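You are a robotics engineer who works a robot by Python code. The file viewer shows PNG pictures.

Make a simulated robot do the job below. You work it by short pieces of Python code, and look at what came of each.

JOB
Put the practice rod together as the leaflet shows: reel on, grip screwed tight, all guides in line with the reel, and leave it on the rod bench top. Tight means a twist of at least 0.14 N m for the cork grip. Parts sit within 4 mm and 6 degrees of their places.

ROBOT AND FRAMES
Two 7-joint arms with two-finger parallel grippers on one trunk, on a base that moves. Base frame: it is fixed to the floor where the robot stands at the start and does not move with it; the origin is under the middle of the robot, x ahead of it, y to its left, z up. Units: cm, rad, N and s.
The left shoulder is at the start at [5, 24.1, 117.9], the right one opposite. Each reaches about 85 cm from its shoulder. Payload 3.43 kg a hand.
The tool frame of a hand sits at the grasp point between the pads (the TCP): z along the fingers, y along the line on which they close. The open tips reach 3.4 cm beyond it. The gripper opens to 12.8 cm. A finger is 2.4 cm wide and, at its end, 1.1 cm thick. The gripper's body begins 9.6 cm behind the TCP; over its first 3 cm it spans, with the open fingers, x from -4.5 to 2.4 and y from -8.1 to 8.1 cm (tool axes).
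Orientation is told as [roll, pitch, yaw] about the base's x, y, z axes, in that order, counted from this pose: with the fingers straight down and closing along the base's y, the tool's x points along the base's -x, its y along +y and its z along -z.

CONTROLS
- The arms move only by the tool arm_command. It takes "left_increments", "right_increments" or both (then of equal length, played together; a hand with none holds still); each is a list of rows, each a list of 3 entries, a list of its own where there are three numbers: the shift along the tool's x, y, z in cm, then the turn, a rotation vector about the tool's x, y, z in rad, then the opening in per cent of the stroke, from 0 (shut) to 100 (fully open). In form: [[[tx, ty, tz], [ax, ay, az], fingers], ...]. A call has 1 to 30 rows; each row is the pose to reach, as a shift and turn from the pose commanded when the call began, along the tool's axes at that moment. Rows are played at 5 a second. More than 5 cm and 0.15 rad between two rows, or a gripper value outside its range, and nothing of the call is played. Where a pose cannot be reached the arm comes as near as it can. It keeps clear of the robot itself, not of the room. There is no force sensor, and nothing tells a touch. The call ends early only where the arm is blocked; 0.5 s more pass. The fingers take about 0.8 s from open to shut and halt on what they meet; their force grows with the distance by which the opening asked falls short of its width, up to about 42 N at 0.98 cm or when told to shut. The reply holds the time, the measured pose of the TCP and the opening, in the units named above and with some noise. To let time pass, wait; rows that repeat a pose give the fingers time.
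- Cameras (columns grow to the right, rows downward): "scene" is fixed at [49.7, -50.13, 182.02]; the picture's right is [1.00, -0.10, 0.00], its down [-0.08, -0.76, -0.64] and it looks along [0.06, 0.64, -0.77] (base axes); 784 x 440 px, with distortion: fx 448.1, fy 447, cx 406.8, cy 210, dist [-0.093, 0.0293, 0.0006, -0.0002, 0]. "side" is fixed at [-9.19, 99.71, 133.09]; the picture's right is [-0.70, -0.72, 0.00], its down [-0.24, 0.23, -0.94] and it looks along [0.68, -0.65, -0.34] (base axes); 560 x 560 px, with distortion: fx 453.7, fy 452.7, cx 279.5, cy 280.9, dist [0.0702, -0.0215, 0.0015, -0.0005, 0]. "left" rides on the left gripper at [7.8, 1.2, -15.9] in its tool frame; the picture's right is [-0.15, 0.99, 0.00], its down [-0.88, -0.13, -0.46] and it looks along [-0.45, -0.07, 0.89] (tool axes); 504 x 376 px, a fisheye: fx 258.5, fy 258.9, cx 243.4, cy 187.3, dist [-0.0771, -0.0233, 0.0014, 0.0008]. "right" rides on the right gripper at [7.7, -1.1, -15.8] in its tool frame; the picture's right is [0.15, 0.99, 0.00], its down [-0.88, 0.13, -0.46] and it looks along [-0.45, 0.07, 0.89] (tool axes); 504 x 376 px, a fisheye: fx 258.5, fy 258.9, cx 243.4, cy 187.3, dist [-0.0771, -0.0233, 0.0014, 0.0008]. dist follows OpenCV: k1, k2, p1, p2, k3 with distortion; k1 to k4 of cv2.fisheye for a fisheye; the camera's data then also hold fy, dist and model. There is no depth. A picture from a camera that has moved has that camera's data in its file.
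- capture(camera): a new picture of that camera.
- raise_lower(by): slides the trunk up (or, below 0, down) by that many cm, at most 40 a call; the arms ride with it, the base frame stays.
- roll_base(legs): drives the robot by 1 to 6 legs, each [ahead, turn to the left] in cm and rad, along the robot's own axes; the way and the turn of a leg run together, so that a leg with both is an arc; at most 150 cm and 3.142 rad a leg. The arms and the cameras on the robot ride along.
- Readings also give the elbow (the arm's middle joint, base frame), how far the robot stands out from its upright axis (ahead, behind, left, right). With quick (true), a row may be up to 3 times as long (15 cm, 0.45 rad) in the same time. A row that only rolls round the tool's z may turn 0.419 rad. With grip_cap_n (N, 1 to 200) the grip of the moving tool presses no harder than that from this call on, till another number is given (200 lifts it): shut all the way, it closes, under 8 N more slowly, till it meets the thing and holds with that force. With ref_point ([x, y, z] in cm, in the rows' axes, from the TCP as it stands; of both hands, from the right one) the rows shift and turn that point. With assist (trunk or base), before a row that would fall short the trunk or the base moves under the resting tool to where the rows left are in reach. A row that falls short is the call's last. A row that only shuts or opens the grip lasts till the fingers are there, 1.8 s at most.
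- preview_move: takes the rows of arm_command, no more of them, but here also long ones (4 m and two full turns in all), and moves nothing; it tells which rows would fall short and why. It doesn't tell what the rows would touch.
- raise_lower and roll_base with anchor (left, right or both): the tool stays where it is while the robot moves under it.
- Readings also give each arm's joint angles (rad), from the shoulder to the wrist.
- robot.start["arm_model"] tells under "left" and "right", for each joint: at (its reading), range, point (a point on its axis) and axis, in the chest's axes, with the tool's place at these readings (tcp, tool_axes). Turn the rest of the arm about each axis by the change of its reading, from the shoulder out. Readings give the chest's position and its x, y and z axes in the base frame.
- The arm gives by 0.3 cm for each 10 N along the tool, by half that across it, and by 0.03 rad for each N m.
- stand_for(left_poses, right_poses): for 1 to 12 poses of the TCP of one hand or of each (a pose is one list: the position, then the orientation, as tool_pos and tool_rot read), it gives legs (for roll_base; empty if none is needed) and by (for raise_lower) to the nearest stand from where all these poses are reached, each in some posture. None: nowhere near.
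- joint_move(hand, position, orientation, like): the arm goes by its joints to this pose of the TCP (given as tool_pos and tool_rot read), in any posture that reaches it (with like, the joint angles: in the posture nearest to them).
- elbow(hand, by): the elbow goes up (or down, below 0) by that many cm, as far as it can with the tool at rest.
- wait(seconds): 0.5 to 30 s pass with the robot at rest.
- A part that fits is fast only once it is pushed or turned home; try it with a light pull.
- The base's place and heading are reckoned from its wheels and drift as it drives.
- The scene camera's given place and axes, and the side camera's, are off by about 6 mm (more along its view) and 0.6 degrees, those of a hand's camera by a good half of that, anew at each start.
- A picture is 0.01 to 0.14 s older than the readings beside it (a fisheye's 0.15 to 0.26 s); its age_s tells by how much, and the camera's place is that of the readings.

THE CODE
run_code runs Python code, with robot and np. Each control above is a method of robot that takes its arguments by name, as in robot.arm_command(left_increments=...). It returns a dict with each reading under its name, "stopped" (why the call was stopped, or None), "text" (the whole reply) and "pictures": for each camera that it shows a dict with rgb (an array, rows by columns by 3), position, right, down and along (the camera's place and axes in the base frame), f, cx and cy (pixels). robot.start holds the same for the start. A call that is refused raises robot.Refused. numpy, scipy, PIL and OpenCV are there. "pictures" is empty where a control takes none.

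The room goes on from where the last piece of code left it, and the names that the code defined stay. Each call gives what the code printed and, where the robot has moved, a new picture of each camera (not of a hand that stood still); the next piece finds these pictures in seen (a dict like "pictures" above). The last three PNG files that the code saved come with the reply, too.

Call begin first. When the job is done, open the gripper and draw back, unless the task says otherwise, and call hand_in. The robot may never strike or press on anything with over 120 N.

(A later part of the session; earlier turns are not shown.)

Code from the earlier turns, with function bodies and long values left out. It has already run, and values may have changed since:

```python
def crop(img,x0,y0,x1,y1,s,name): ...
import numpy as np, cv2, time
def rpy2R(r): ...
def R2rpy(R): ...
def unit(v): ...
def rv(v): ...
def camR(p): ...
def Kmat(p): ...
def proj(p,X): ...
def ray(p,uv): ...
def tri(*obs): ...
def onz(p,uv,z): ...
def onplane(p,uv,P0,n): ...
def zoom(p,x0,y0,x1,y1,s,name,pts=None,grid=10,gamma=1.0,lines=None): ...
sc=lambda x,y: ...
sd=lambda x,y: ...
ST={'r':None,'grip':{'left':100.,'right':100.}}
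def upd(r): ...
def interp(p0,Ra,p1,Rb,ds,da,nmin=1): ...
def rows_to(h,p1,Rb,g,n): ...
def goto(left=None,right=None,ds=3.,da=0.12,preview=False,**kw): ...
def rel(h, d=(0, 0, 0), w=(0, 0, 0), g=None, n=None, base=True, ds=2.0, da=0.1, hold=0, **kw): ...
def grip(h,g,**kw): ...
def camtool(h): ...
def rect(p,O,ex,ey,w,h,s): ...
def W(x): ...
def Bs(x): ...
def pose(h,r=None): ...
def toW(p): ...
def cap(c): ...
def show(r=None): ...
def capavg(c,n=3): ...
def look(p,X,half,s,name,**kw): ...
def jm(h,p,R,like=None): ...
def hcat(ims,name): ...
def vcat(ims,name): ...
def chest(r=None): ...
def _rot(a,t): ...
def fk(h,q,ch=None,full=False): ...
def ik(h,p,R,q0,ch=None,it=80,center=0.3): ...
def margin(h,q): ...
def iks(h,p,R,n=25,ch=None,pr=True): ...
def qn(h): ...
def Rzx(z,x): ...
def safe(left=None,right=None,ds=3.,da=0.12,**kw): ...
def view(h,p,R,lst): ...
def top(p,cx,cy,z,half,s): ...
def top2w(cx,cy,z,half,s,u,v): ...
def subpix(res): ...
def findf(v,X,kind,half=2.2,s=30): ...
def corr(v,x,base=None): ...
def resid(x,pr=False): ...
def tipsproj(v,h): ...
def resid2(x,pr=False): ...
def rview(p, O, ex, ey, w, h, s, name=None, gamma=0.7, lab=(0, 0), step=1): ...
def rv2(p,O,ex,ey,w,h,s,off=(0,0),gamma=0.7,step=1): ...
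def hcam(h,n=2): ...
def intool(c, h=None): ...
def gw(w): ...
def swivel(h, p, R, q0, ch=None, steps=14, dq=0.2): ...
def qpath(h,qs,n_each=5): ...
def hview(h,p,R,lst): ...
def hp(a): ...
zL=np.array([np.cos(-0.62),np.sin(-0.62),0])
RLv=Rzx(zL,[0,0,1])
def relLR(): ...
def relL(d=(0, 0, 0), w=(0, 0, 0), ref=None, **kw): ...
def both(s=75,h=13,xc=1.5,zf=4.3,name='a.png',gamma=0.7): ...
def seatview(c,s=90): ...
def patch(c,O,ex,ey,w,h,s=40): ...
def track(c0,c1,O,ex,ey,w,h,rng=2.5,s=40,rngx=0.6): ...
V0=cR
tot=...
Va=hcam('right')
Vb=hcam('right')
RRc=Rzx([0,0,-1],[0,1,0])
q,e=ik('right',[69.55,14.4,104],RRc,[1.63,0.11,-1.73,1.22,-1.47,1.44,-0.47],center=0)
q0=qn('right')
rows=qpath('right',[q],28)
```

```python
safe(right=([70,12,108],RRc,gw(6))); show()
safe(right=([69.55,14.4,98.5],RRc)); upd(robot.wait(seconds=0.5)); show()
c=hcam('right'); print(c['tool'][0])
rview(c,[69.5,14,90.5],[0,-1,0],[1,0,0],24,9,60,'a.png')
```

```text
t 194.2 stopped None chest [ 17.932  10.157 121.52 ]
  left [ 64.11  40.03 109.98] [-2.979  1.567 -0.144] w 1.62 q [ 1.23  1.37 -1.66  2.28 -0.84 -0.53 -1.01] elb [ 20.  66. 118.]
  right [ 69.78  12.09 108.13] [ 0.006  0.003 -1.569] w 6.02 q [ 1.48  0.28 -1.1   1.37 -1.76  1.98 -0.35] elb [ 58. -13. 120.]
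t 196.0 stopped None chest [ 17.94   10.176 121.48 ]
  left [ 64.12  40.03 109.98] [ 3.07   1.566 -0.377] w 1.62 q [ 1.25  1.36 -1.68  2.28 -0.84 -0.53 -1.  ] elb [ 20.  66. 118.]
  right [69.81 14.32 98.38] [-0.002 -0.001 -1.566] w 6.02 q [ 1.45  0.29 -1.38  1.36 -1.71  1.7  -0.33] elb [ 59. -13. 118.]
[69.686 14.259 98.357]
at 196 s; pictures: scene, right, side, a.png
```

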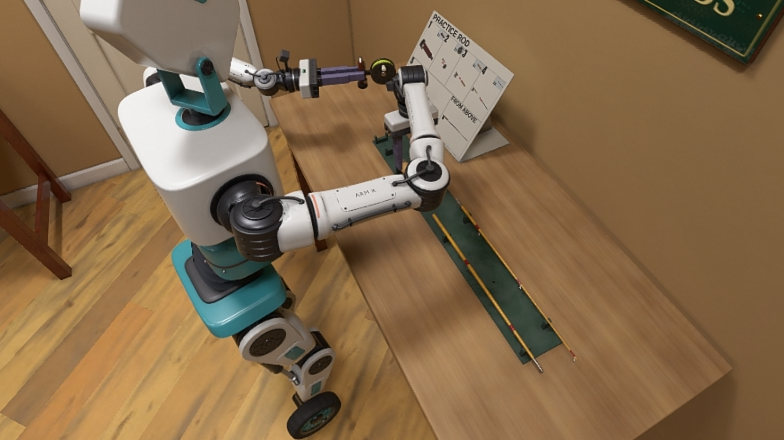

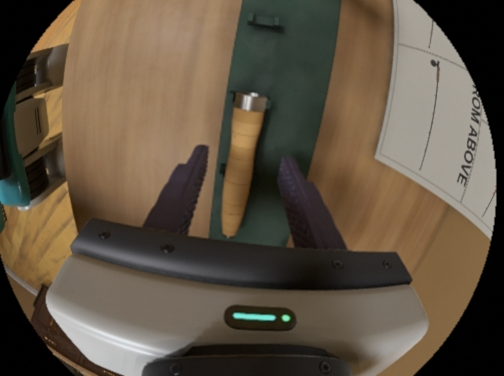

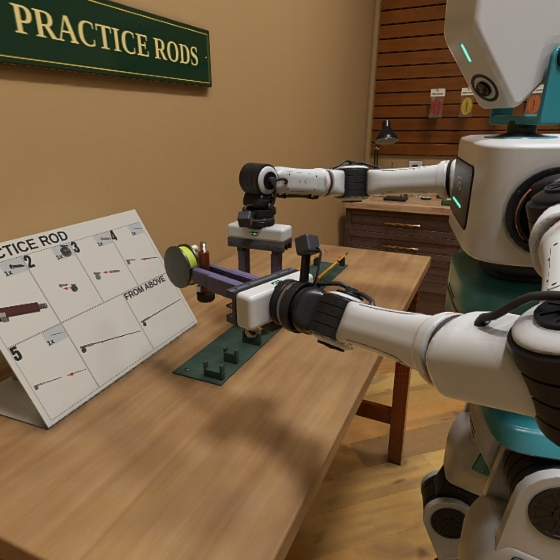

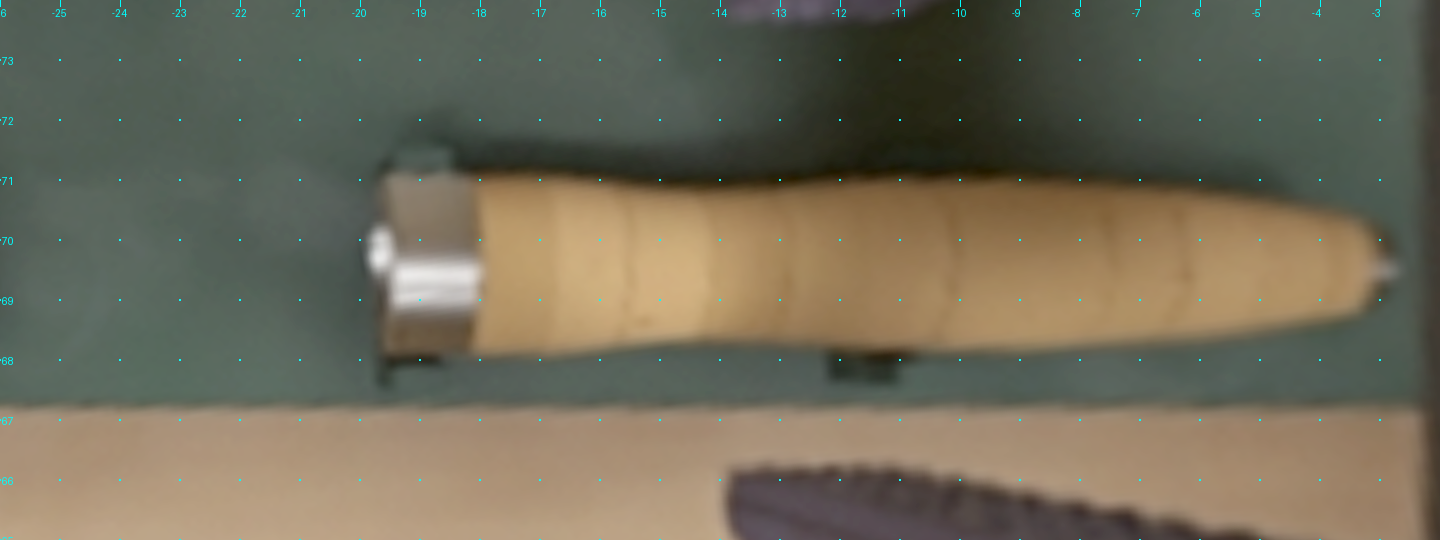

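```python
rel('right',[-0.08,0.04,-3.0],ds=1.5); upd(robot.wait(seconds=0.5)); c0=hcam('right'); print(c0['tool'][0])
tr=track(c,c0,[69.6,18.5,90.5],[1,0,0],[0,1,0],3.4,3.0,rng=3,rngx=3); print(tr)
if abs(tr[0])<0.3 and abs(tr[1])<0.4:
    rel('right',[0,0,92.0-c0['tool'][0][2]],ds=1.2); upd(robot.wait(seconds=0.5)); c1=hcam('right'); print(c1['tool'][0])
    grip('right',0,grip_cap_n=35); c2=hcam('right')
    rel('right',[0,0,3],ds=1); rel('right',[0,-2,11]); upd(robot.wait(seconds=0.5)); c3=hcam('right'); show()
    vcat([rview(intool(cc),[-1,0,1.5],[-1,0,0],[0,1,0],20,5,60) for cc in (c1,c2,c3)],'a.png')
```

```text
[69.678 14.354 95.351]
[0.03  0.081 0.991]
[69.723 14.302 91.898]
right width 2.49
t 203.9 stopped None chest [ 17.917  10.174 121.65 ]
  left [ 64.11  40.02 109.92] [ 3.051  1.568 -0.395] w 1.62 q [ 1.25  1.36 -1.69  2.28 -0.85 -0.54 -1.  ] elb [ 20.  66. 119.]
  right [ 69.69  12.62 106.  ] [-0.007  0.001 -1.564] w 2.49 q [ 1.61  0.33 -1.38  1.38 -1.57  1.78 -0.33] elb [ 58. -15. 123.]
at 204 s; pictures: scene, right, side, a.png
```

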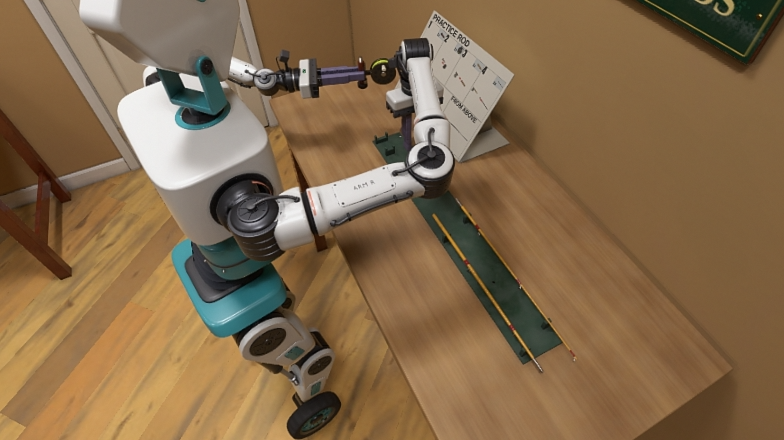

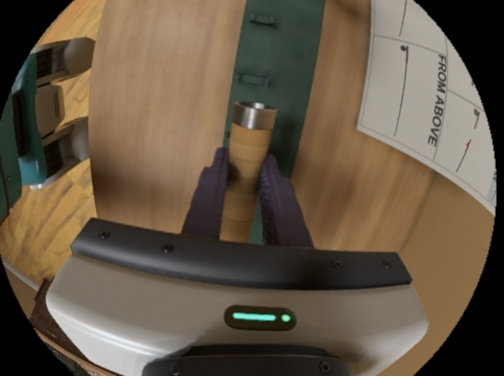

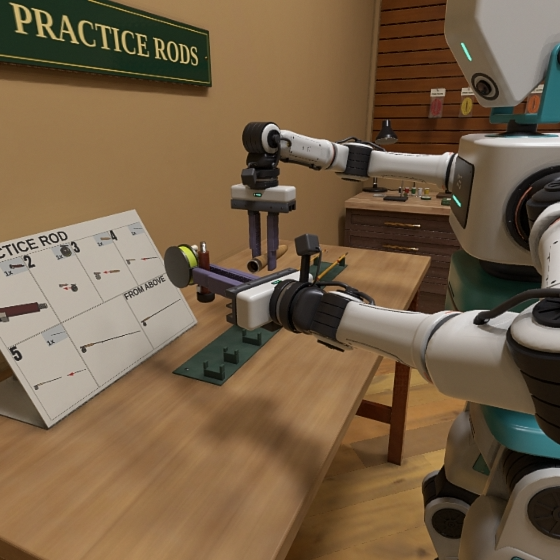

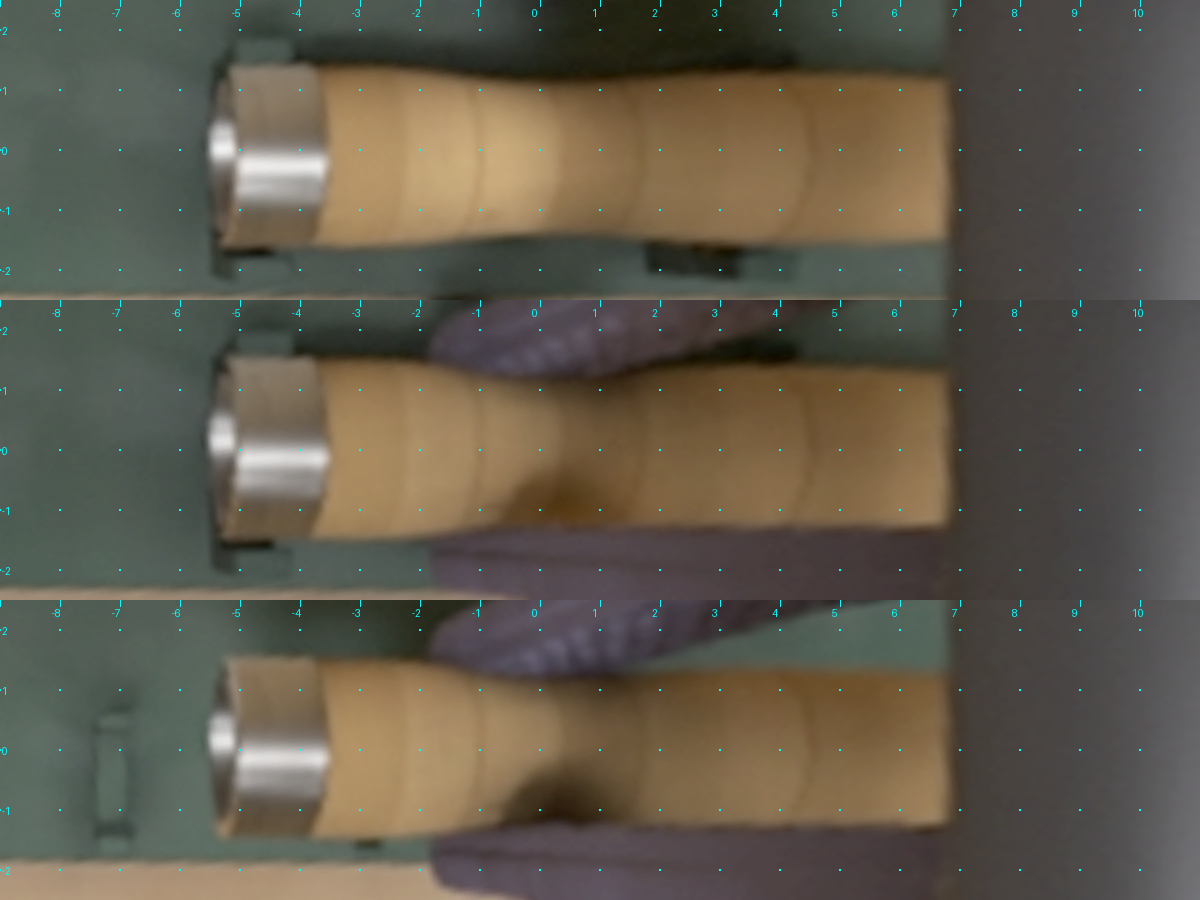

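```python
PL=np.array([66.,20,103]); SA=PL+zL*2.77
def corkpose(hd,z,SA_=None):
    zz=np.array([np.cos(hd),np.sin(hd),0]); R=Rzx(zz,[0,0,-1]); p=(SA if SA_ is None else SA_)-zz*1.4; p=np.array([p[0],p[1],z]); return p,R
for hd in (110,90,70,50,30,10):
    print(hd); iks('right',*corkpose(np.radians(hd),113),n=14)
```

```text
110
   right [ 1.32  0.7  -1.44  1.33 -0.14  1.1   1.49] margin 0.91 elbow [ 55. -26. 116.] wrist [ 77.  -5. 113.]
   right [ 0.78  0.29 -0.31  1.33  2.   -1.49 -1.13] margin 0.52 elbow [ 51. -16. 102.] wrist [ 77.  -5. 113.]
   right [ 1.77  0.61 -2.21  1.33 -2.62 -1.17 -2.07] margin 0.24 elbow [ 56. -23. 126.] wrist [ 77.  -5. 113.]
90
   right [ 1.35  0.92 -1.55  1.76  0.06  0.53  1.32] margin 0.75 elbow [ 52. -31. 117.] wrist [ 68.  -7. 113.]
   right [ 0.53  0.35 -0.24  1.76  1.75 -1.13 -0.89] margin 0.75 elbow [ 46. -19.  97.] wrist [ 68.  -7. 113.]
   right [ 1.73  0.86 -2.07  1.76 -2.5  -0.62 -2.27] margin 0.36 elbow [ 53. -30. 124.] wrist [ 68.  -7. 113.]
70
   right [ 0.36  0.41 -0.3   2.09  1.27 -0.78 -0.48] margin 0.42 elbow [ 42. -22.  95.] wrist [ 60.  -5. 113.]
   right [ 1.11  0.98 -1.33  2.09 -0.38 -0.06  1.66] margin 0.42 elbow [ 49. -33. 114.] wrist [ 60.  -5. 113.]
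   right [ 1.    0.96 -1.2   2.09 -2.47  0.07 -2.57] margin 0.39 elbow [ 49. -33. 112.] wrist [ 60.  -5. 113.]
   right [-1.11  2.37  0.69  2.09 -1.3  -0.64  2.95] margin 0.04 elbow [ 53. -29. 131.] wrist [ 60.  -5. 113.]
50
   right [ 1.01  0.86 -1.3   2.3  -0.25 -0.7   1.4 ] margin 0.21 elbow [ 50. -31. 111.] wrist [ 52.  -1. 113.]
   right [ 0.27  0.33 -0.45  2.3   0.39 -0.77  0.14] margin 0.21 elbow [ 39. -19.  94.] wrist [ 52.  -1. 113.]
   right [-1.15  2.49  0.76  2.3  -0.56 -1.03  2.32] margin 0.00 elbow [ 55. -25. 131.] wrist [ 52.  -1. 113.]
30
   right [ 0.84  0.54 -1.23  2.33 -0.41 -1.28  1.21] margin 0.18 elbow [ 51. -22. 104.] wrist [ 47.   6. 113.]
   right [ 0.35  0.25 -0.78  2.33 -0.41 -1.05  0.66] margin 0.18 elbow [ 40. -16.  94.] wrist [ 47.   6. 113.]
10
   right [ 0.44  0.04 -0.99  2.17 -0.88 -1.41  0.82] margin 0.35 elbow [41. -9. 94.] wrist [ 44.  14. 113.]
   right [ 2.22 -0.2  -2.34  2.17 -2.53  1.77 -0.49] margin 0.20 elbow [ 50.  -0. 139.] wrist [ 44.  14. 113.]
at 204 s; pictures: none, as the robot has not moved
```

```python
pc,Rc=corkpose(np.radians(90),118); pc=pc+[0,-6,0]
q,e=ik('right',pc,Rc,[1.45,0.92,-1.55,1.8,0.06,0.53,1.32],center=0); print(q,e)
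rel('right',[0,-8,8]); q0=qn('right')
for s_ in np.linspace(0,1,8):
    f=fk('right',q0+(q-q0)*s_,full=True); print(f[0].round(1),f[1][:,2].round(2),f[1][:,0].round(2),f[2][3].round(0))
rows=qpath('right',[q],30); print(robot.preview_move(right_increments=rows)['text'])
```

```text
[ 1.507  1.09  -1.606  1.811  0.057  0.65   1.435] 1.3233862987884716e-06
[ 69.5   4.4 113.9] [-0.01  0.   -1.  ] [-0.01  1.    0.  ] [ 56. -21. 130.]
[ 66.6   6.9 111.8] [-0.17  0.22 -0.96] [0.27 0.95 0.17] [ 56. -24. 128.]
[ 63.9   9.3 111.4] [-0.3   0.42 -0.85] [0.58 0.79 0.19] [ 55. -26. 126.]
[ 62.   11.4 112.4] [-0.39  0.62 -0.69] [0.82 0.56 0.04] [ 54. -28. 125.]
[ 61.5  12.7 114.2] [-0.4   0.78 -0.49] [ 0.92  0.31 -0.25] [ 53. -30. 123.]
[ 62.5  13.2 116.1] [-0.33  0.9  -0.28] [ 0.79  0.1  -0.6 ] [ 52. -32. 122.]
[ 64.9  12.6 117.5] [-0.19  0.97 -0.11] [ 0.46 -0.01 -0.89] [ 50. -34. 121.]
[ 68.2  10.9 117.6] [-0.  1.  0.] [-0.  0. -1.] [ 49. -35. 120.]
every row is in reach
at 205 s; pictures: scene, right, left, side
```

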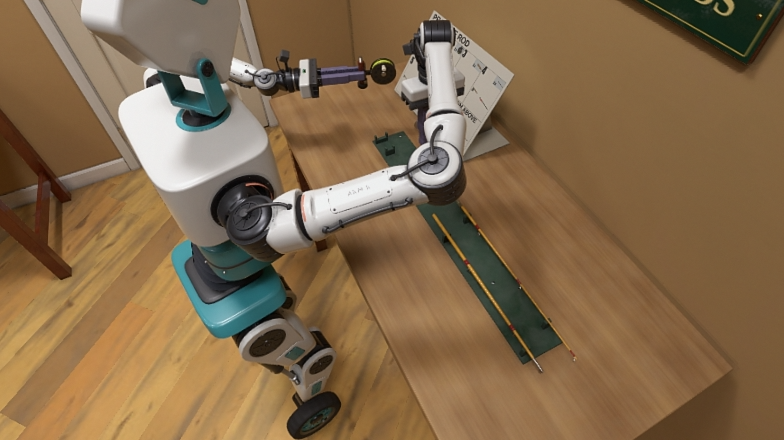

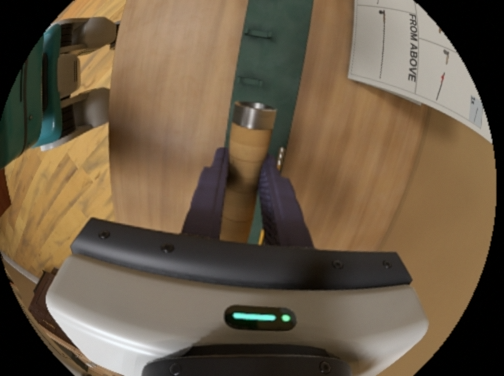

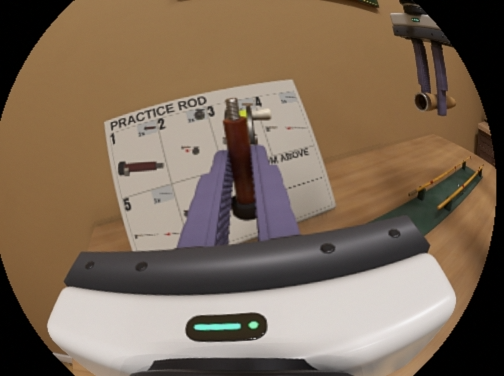

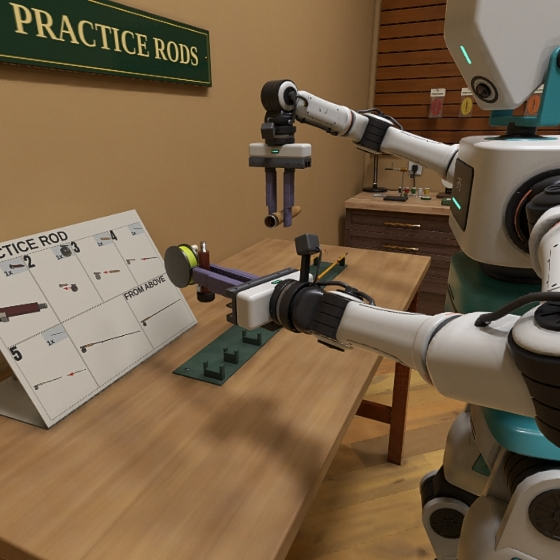

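```python
r=upd(robot.arm_command(right_increments=rows)); print(r['stopped']); show()
safe(left=(PL+[0,6,0],RLv)); safe(left=(PL,RLv)); 
safe(right=corkpose(np.radians(90),117)); safe(right=corkpose(np.radians(90),115.5)); upd(robot.wait(seconds=0.5)); show()
def sideview(c,X,w,h,s,up=(0,0,1),gamma=0.7):
    # plane through X that faces the camera and holds 'up'; labels are relative to X
    up=unit(up); d=np.array(X)-c['position']; d=unit(d-(d@up)*up); ex=np.cross(d,up)
    return rv2(c,X,ex,up,w,h,s,gamma=gamma),ex
def two(xc,h=14,s=70,w=7,name='a.png',gamma=0.7):
    cR=hcam('right'); cL=hcam('left'); pl,Rl=cL['tool']; X=pl+Rl@np.array([xc,0.06,2.77])
    a,e1=sideview(cR,X,w,h,s,Rl[:,0],gamma); b,e2=sideview(cL,X,w,h,s,Rl[:,0],gamma); hcat([a,b],name); print('exR',e1,'exL',e2)
    return cR,cL,e1,e2
cR,cL,e1,e2=two(10,h=26,s=45,w=9)
```

```text
None
t 211.9 stopped None chest [ 17.878  10.211 121.1  ]
  left [ 64.11  40.01 109.93] [ 3.141  1.567 -0.31 ] w 1.62 q [ 1.27  1.37 -1.69  2.29 -0.82 -0.53 -1.01] elb [ 19.  66. 119.]
  right [ 68.15  10.88 117.74] [-2.062 -1.566 -2.658] w 2.49 q [ 1.38  1.09 -1.44  1.82 -0.07  0.64  1.54] elb [ 48. -35. 118.]
off left [-0.278 -0.373  0.26 ] 0.007
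off left [ 0.3    0.223 -0.22 ] 0.003
off right [ 0.047  0.064 -0.35 ] 0.004
t 216.8 stopped None chest [ 17.878  10.211 121.14 ]
  left [ 66.18  20.35 102.97] [-2.785  1.565 -0.265] w 1.62 q [ 1.14  0.82 -1.74  2.08 -0.92 -0.59 -1.09] elb [ 34.  59. 111.]
  right [ 68.23  17.06 115.74] [ 1.739 -1.565 -0.161] w 2.49 q [ 1.34  0.92 -1.45  1.78 -0.09  0.53  1.51] elb [ 52. -31. 117.]
exR [0.997 0.071 0.004] exL [-0.53  -0.848 -0.001]
at 217 s; pictures: scene, right, left, side, a.png
```

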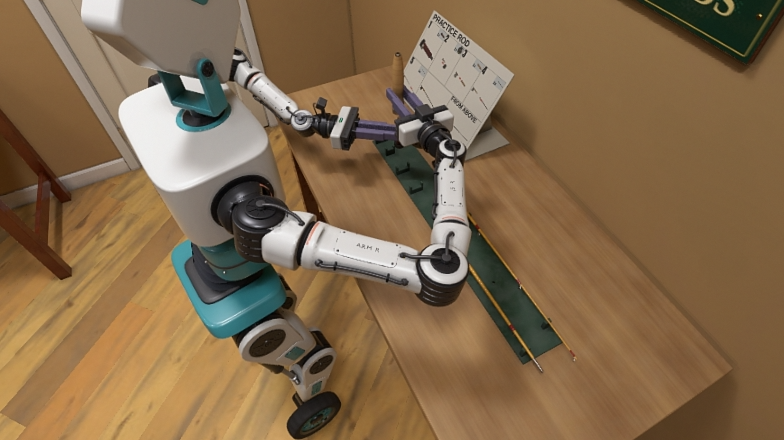

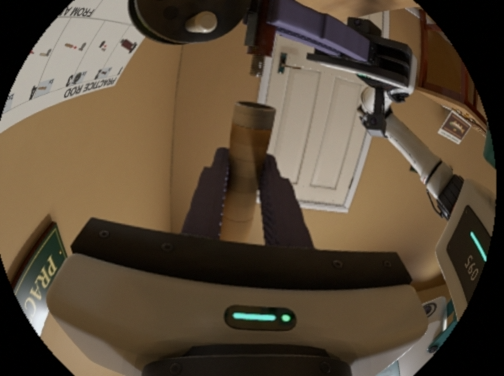

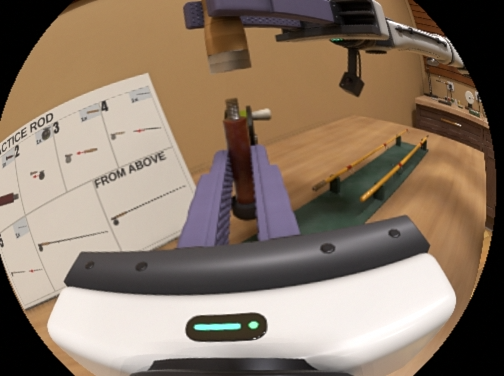

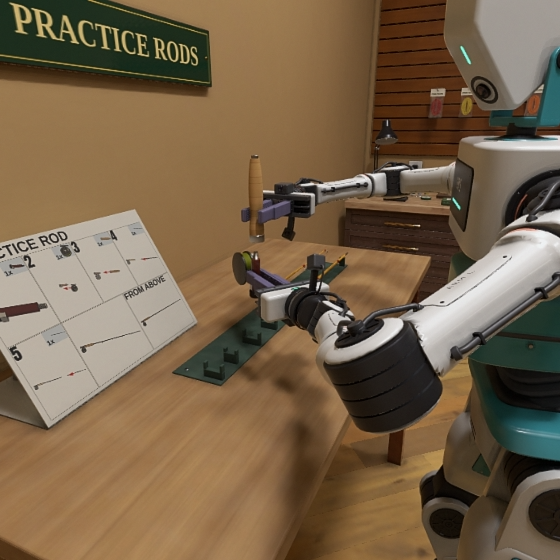

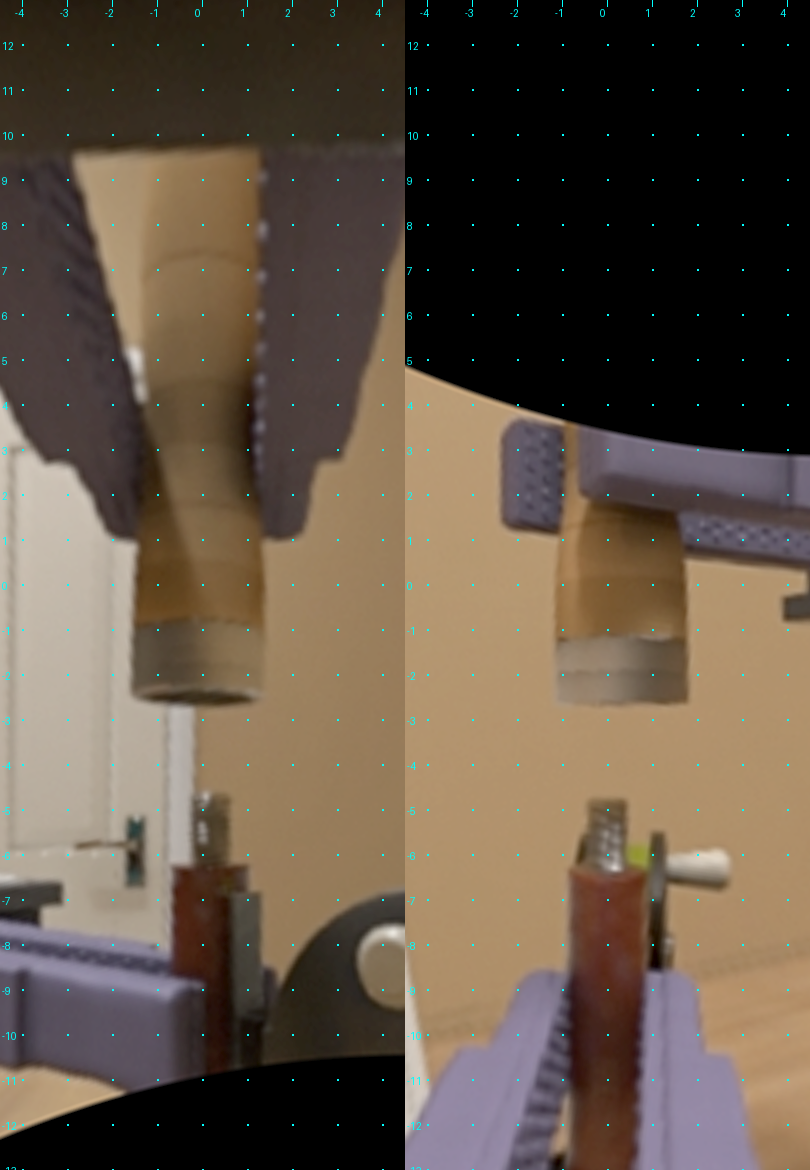

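```python
def solve2(e1,a,e2,b,ax): return np.linalg.solve(np.array([e1,e2,ax]),[a,b,0])
d=solve2(e1,0.28,e2,-0.33,[0,0,1]); print(d)
rel('right',d+[0,0,-1.7],ds=0.5); upd(robot.wait(seconds=0.5))
cR,cL,e1,e2=two(6,h=9,s=120,w=6,gamma=0.6)
```

```text
[0.265 0.224 0.   ]
exR [0.996 0.089 0.004] exL [-0.531 -0.847 -0.001]
at 218 s; pictures: scene, right, side, a.png
```

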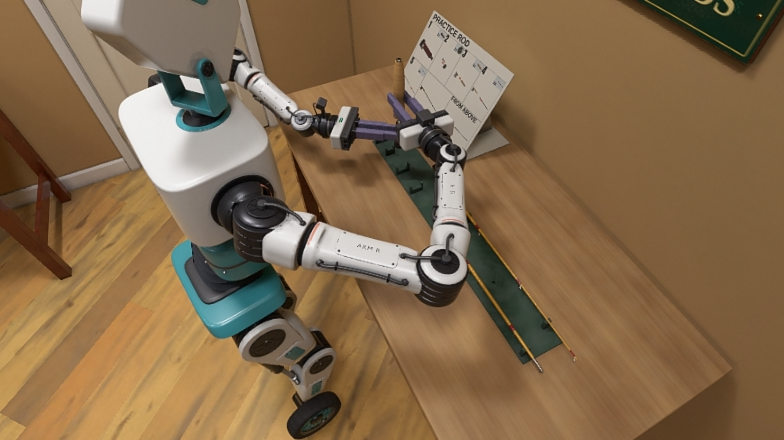

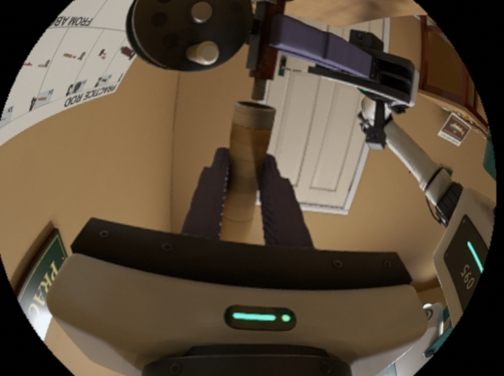

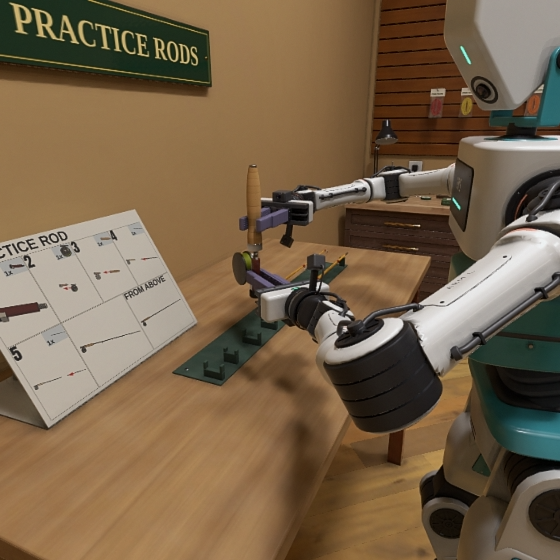

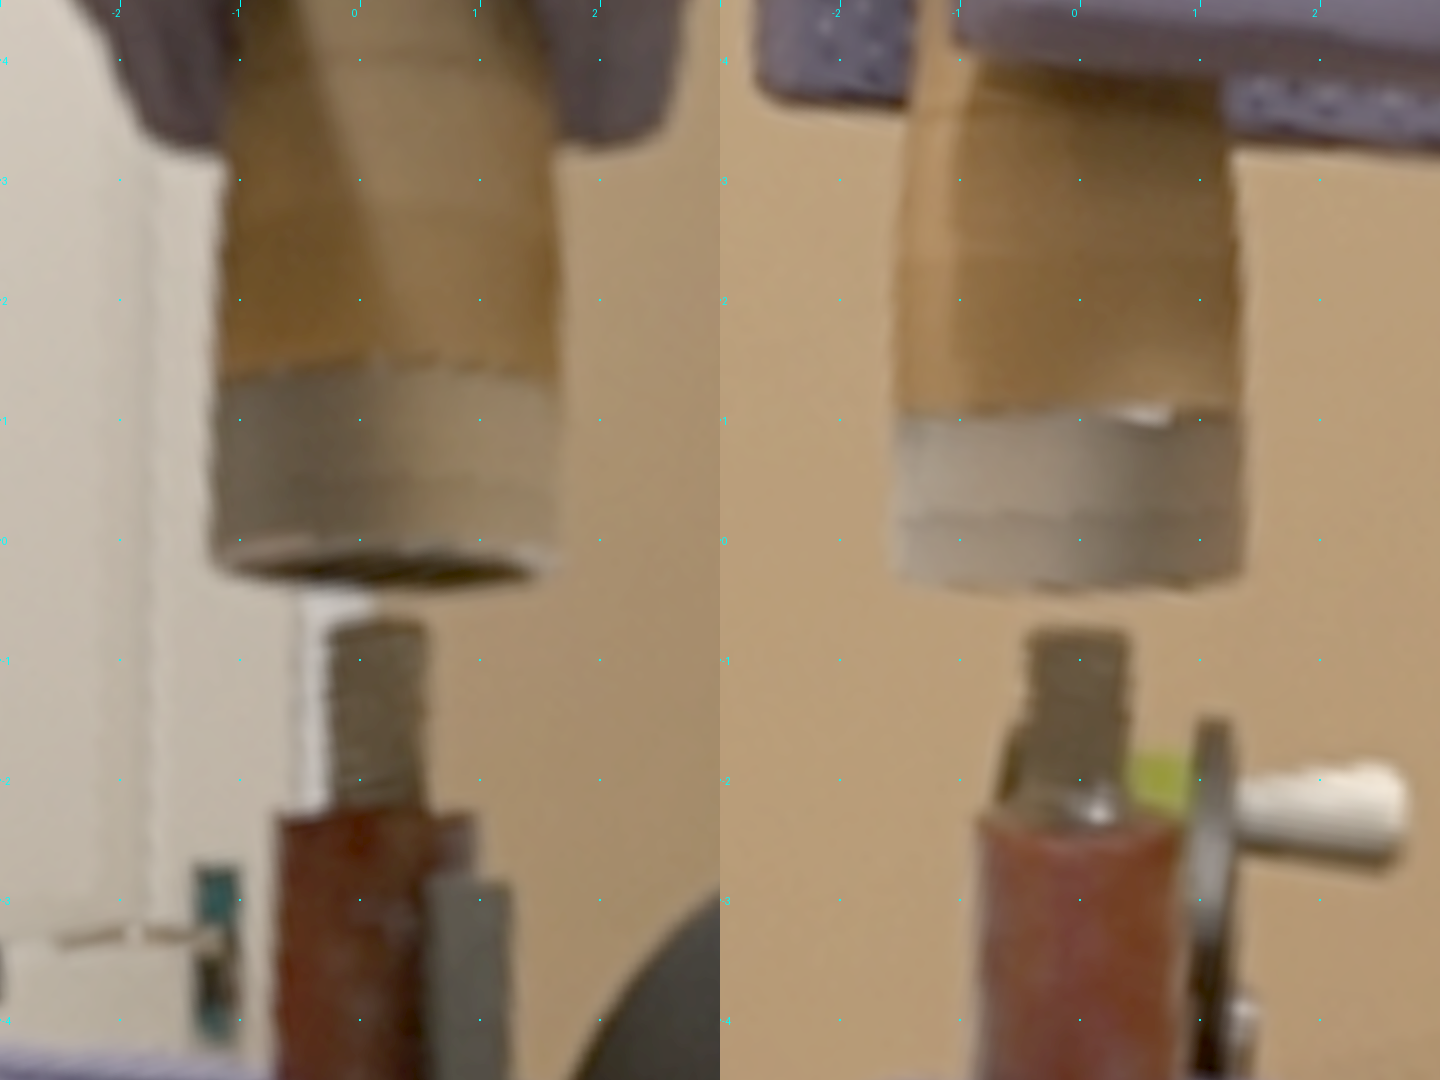

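```python
rel('right',solve2(e1,-0.09,e2,0.095,[0,0,1])+[0,0,-1.0],ds=0.4); upd(robot.wait(seconds=0.5))
def ringx(cL,lo=2.8,hi=9.0):
    # height (left tool x) of the cork/ring boundary on the near side, and the sideways centre of the cork just above it
    t=intool(cL); s=40
    a=rect(t,np.array([lo,-0.5,1.36]),np.array([0,1.,0]),np.array([1.,0,0]),1.2,hi-lo,s).astype(float).mean(1)
    sat=(a[:,0]-a[:,2])/(a[:,0]+a[:,2]); sat=cv2.GaussianBlur(sat[:,None],(0,0),2).ravel()
    g=-np.gradient(sat); i=np.argmax(g[3:-3])+3
    di=(g[i-1]-g[i+1])/(2*(g[i-1]-2*g[i]+g[i+1]))
    return round(hi-(i+di)/s,3)
def lview(cL,s=80,h=8,xc=4.5): return rview(intool(cL),[xc,0,2.77],[0,1,0],[1,0,0],4.4,h,s,gamma=0.6)
print('start',ringx(cL)); 
c=hcam('left'); x0=ringx(c); print(1.0,x0); ims=[lview(c)]; tot=0
for d in (0.5,0.3,0.3,0.3,0.3):
    rel('right',[0,0,-d],ds=0.2); tot+=d; upd(robot.wait(seconds=0.5)); c=hcam('left'); xx=ringx(c); print(round(tot,2),xx,round(x0-xx,2)); ims.append(lview(c))
    if tot-(x0-xx)>0.3: break
hcat(ims[-4:],'a.png')
```

```text
start 7.151
1.0 6.317
0.5 5.76 0.56
0.8 5.446 0.87
1.1 4.984 1.33
1.4 4.827 1.49
1.7 4.547 1.77
at 226 s; pictures: scene, right, side, a.png
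```

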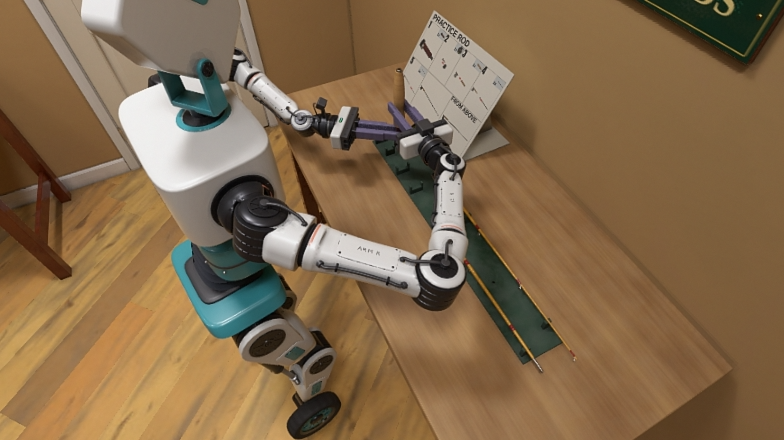

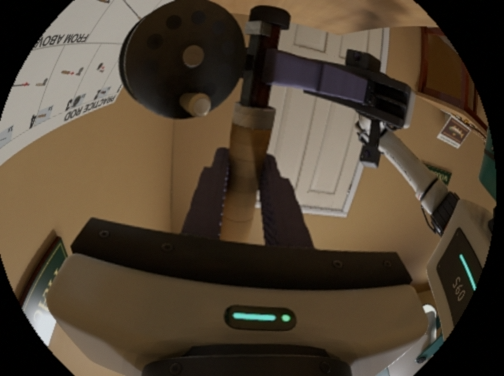

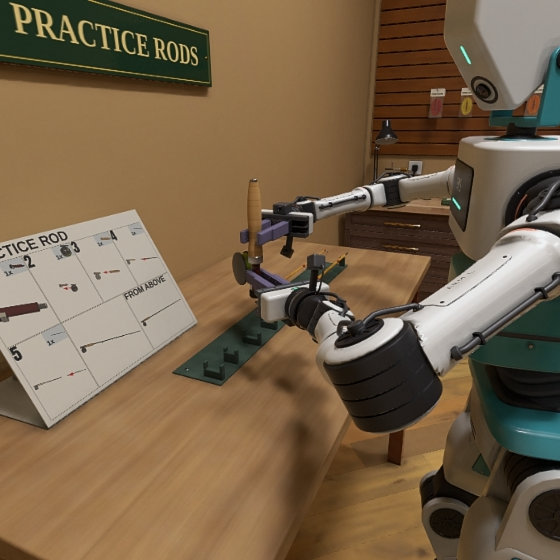

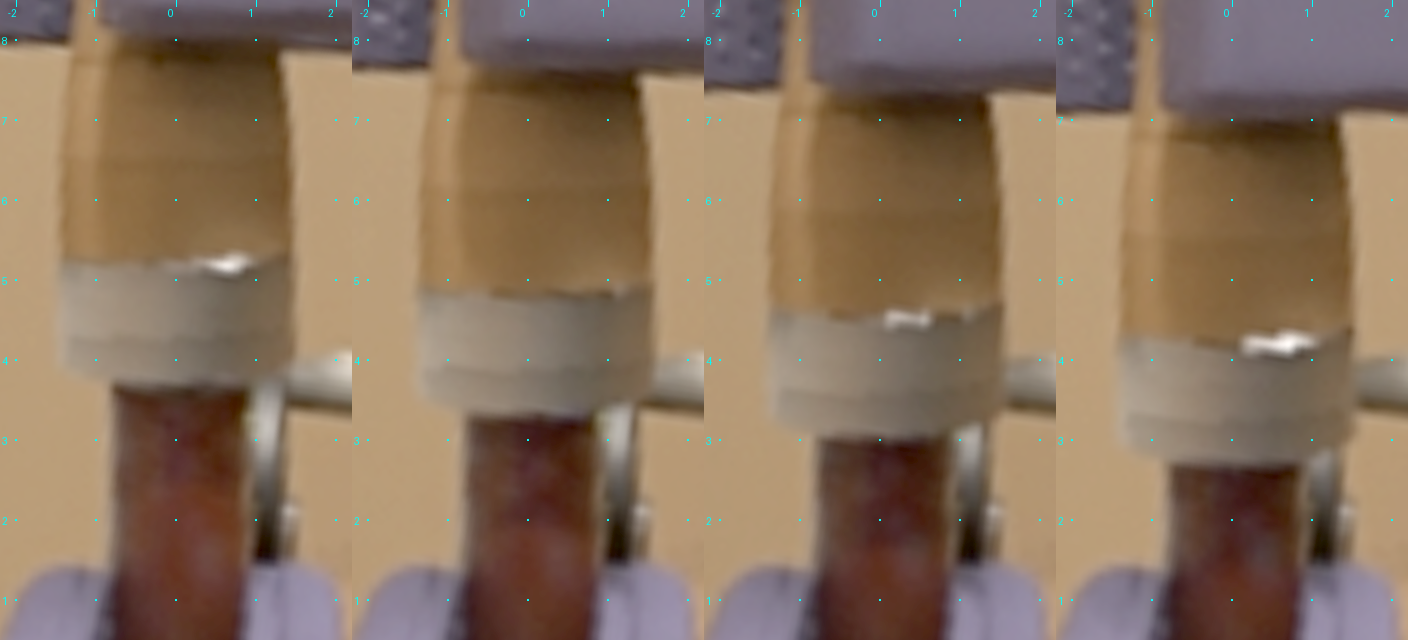

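```python
def ringb(cL,lo=1.7,hi=4.2):
    t=intool(cL); s=50
    a=rect(t,np.array([lo,-0.3,1.36]),np.array([0,1.,0]),np.array([1.,0,0]),0.9,hi-lo,s).astype(float).mean(1)[:,1]
    a=cv2.GaussianBlur(a[:,None],(0,0),2).ravel(); g=-np.gradient(a); i=np.argmax(g[3:-3])+3
    di=(g[i-1]-g[i+1])/(2*(g[i-1]-2*g[i]+g[i+1]))
    return round(hi-(i+di)/s,3)
x0=ringb(c); print(x0); tot=0; ims=[]
for d in (0.2,0.2,0.2,0.2,0.2):
    rel('right',[0,0,-d],ds=0.2); tot+=d; upd(robot.wait(seconds=0.5)); c=hcam('left'); xx=ringb(c); print(round(tot,2),xx,round(x0-xx,2)); ims.append(lview(c))
    if tot-(x0-xx)>0.25: break
hcat(ims[-4:],'a.png'); show()
```

```text
3.053
0.2 2.916 0.14
0.4 2.911 0.14
t 228.0 stopped None chest [ 17.878  10.211 121.14 ]
  left [ 66.22  20.29 102.94] [-1.649  1.568  0.868] w 1.62 q [ 1.14  0.82 -1.74  2.08 -0.92 -0.58 -1.1 ] elb [ 34.  59. 111.]
  right [ 68.46  17.14 110.99] [ 2.505 -1.565 -0.927] w 2.49 q [ 1.22  0.89 -1.42  1.73 -0.08  0.56  1.39] elb [ 52. -31. 114.]
at 228 s; pictures: scene, right, left, side, a.png
```

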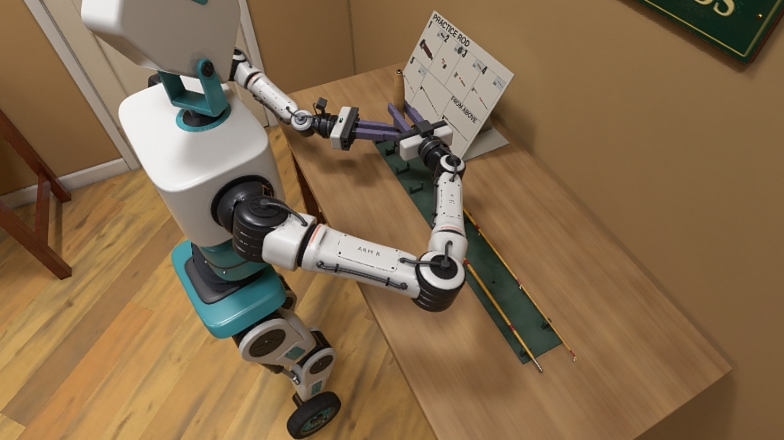

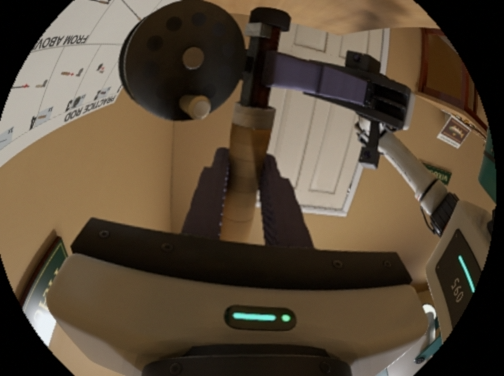

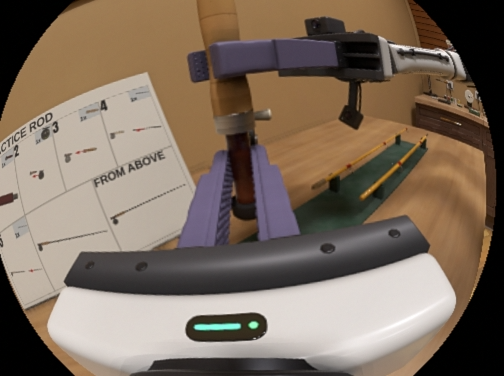

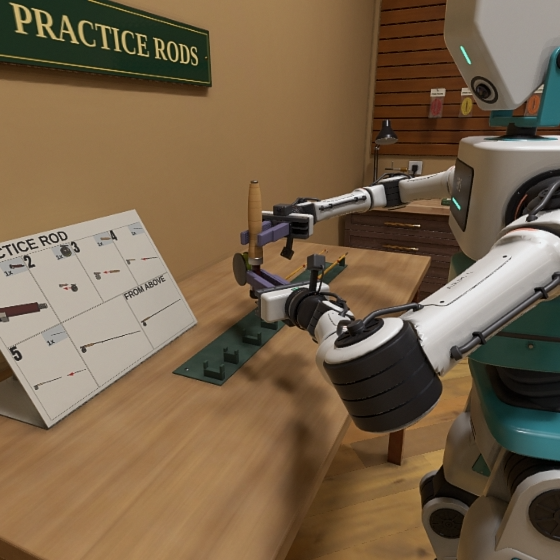

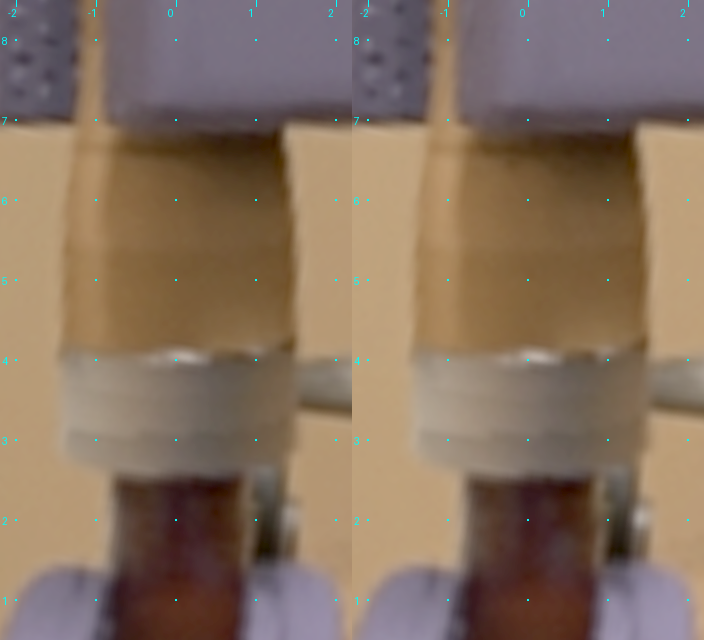

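```python
def turnx(h,ang,ref,push=0,da=0.08,hold=0):
    n=int(np.ceil(abs(ang)/da)); rows=[[[push*k/n,0,0],[ang*k/n,0,0],ST['grip'][h]] for k in range(1,n+1)]
    pv=robot.preview_move(**{h+'_increments':rows},ref_point=list(ref))['text']
    if 'every row is in reach' not in pv: print(pv); return None
    r=upd(robot.arm_command(**{h+'_increments':rows},ref_point=list(ref)))
    if r['stopped']: print('STOPPED',r['stopped'])
    upd(robot.wait(seconds=0.5)); return r
ims=[]
turnx('right',0.35,[0,0.03,1.45],0.03); c=hcam('left'); print(ringb(c)); ims.append(lview(c))
turnx('right',0.3,[0,0.03,1.45],0.03); c=hcam('left'); print(ringb(c)); ims.append(lview(c))
show(); hcat(ims,'a.png')
```

```text
2.903
4.146
t 231.6 stopped None chest [ 17.878  10.211 121.14 ]
  left [ 66.24  20.19 102.96] [-2.347  1.564  0.168] w 1.62 q [ 1.14  0.81 -1.74  2.08 -0.92 -0.58 -1.09] elb [ 34.  60. 111.]
  right [ 67.62  17.45 111.01] [ 1.336 -1.569 -0.406] w 2.49 q [ 0.83  0.85 -1.14  2.25 -0.19 -0.55  1.26] elb [ 48. -31. 107.]
at 232 s; pictures: scene, right, left, side, a.png
```

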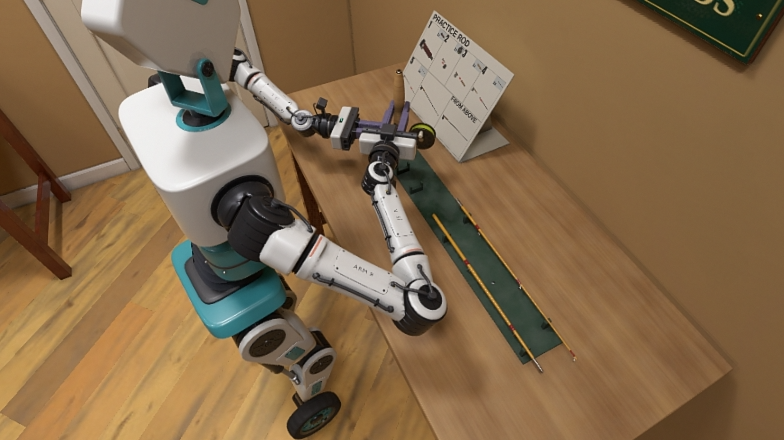

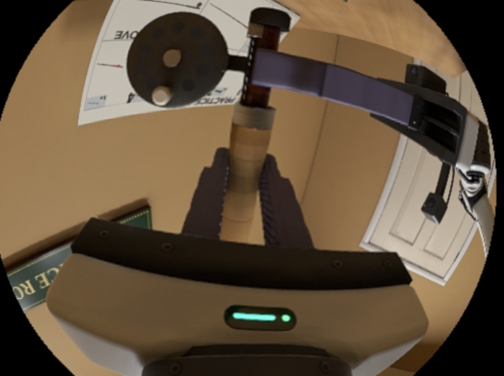

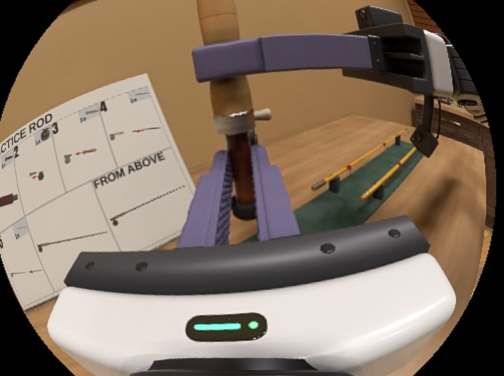

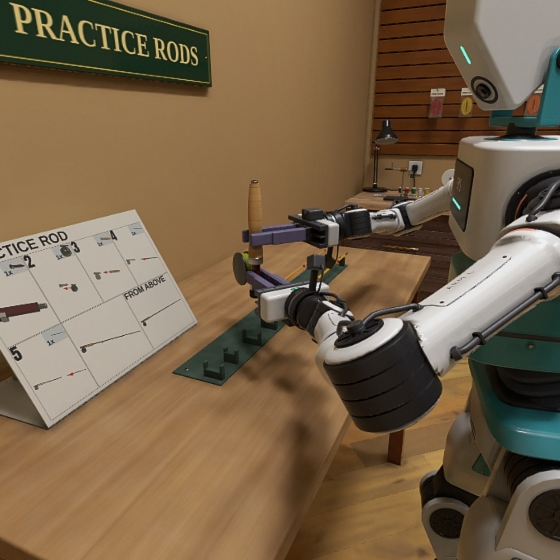

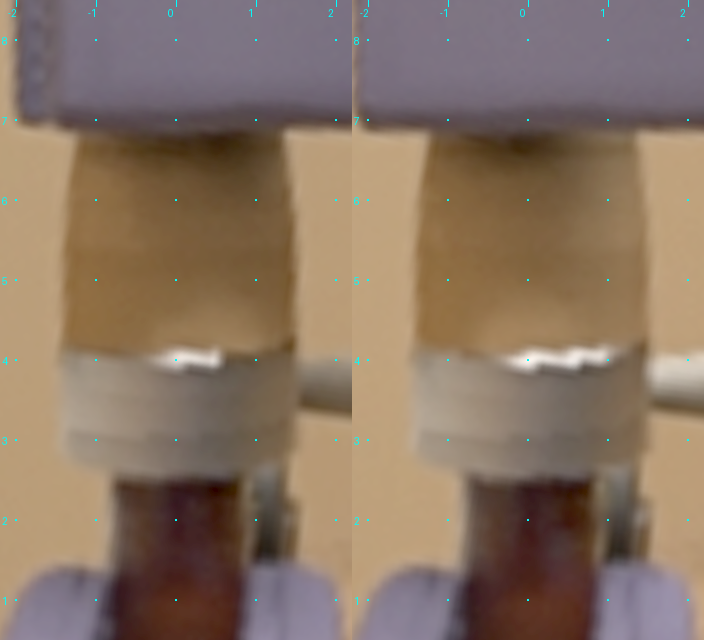

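```python
rb=lambda c: ringb(c,1.6,3.4)
print(rb(c))
r=turnx('left',0.4,[0,0.06,2.77],0.03); c=hcam('left'); print(rb(c)); show()
for d in (0.3,0.15,0.15):
    rel('right',[0,0,d],ds=0.2); upd(robot.wait(seconds=0.5)); c=hcam('left'); print(d,rb(c))
```

```text
2.896
2.882
t 233.5 stopped None chest [ 17.84   10.086 121.45 ]
  left [ 65.73  19.19 102.92] [-2.042  1.566  0.881] w 1.62 q [ 1.03  0.55 -1.74  2.14 -0.67 -1.25 -1.46] elb [ 38.  54. 107.]
  right [ 67.56  17.31 111.04] [ 1.69  -1.565 -0.767] w 2.49 q [ 0.81  0.85 -1.13  2.25 -0.21 -0.56  1.26] elb [ 48. -31. 107.]
0.3 2.882
0.15 2.885
0.15 2.885
at 236 s; pictures: scene, right, left, side
```

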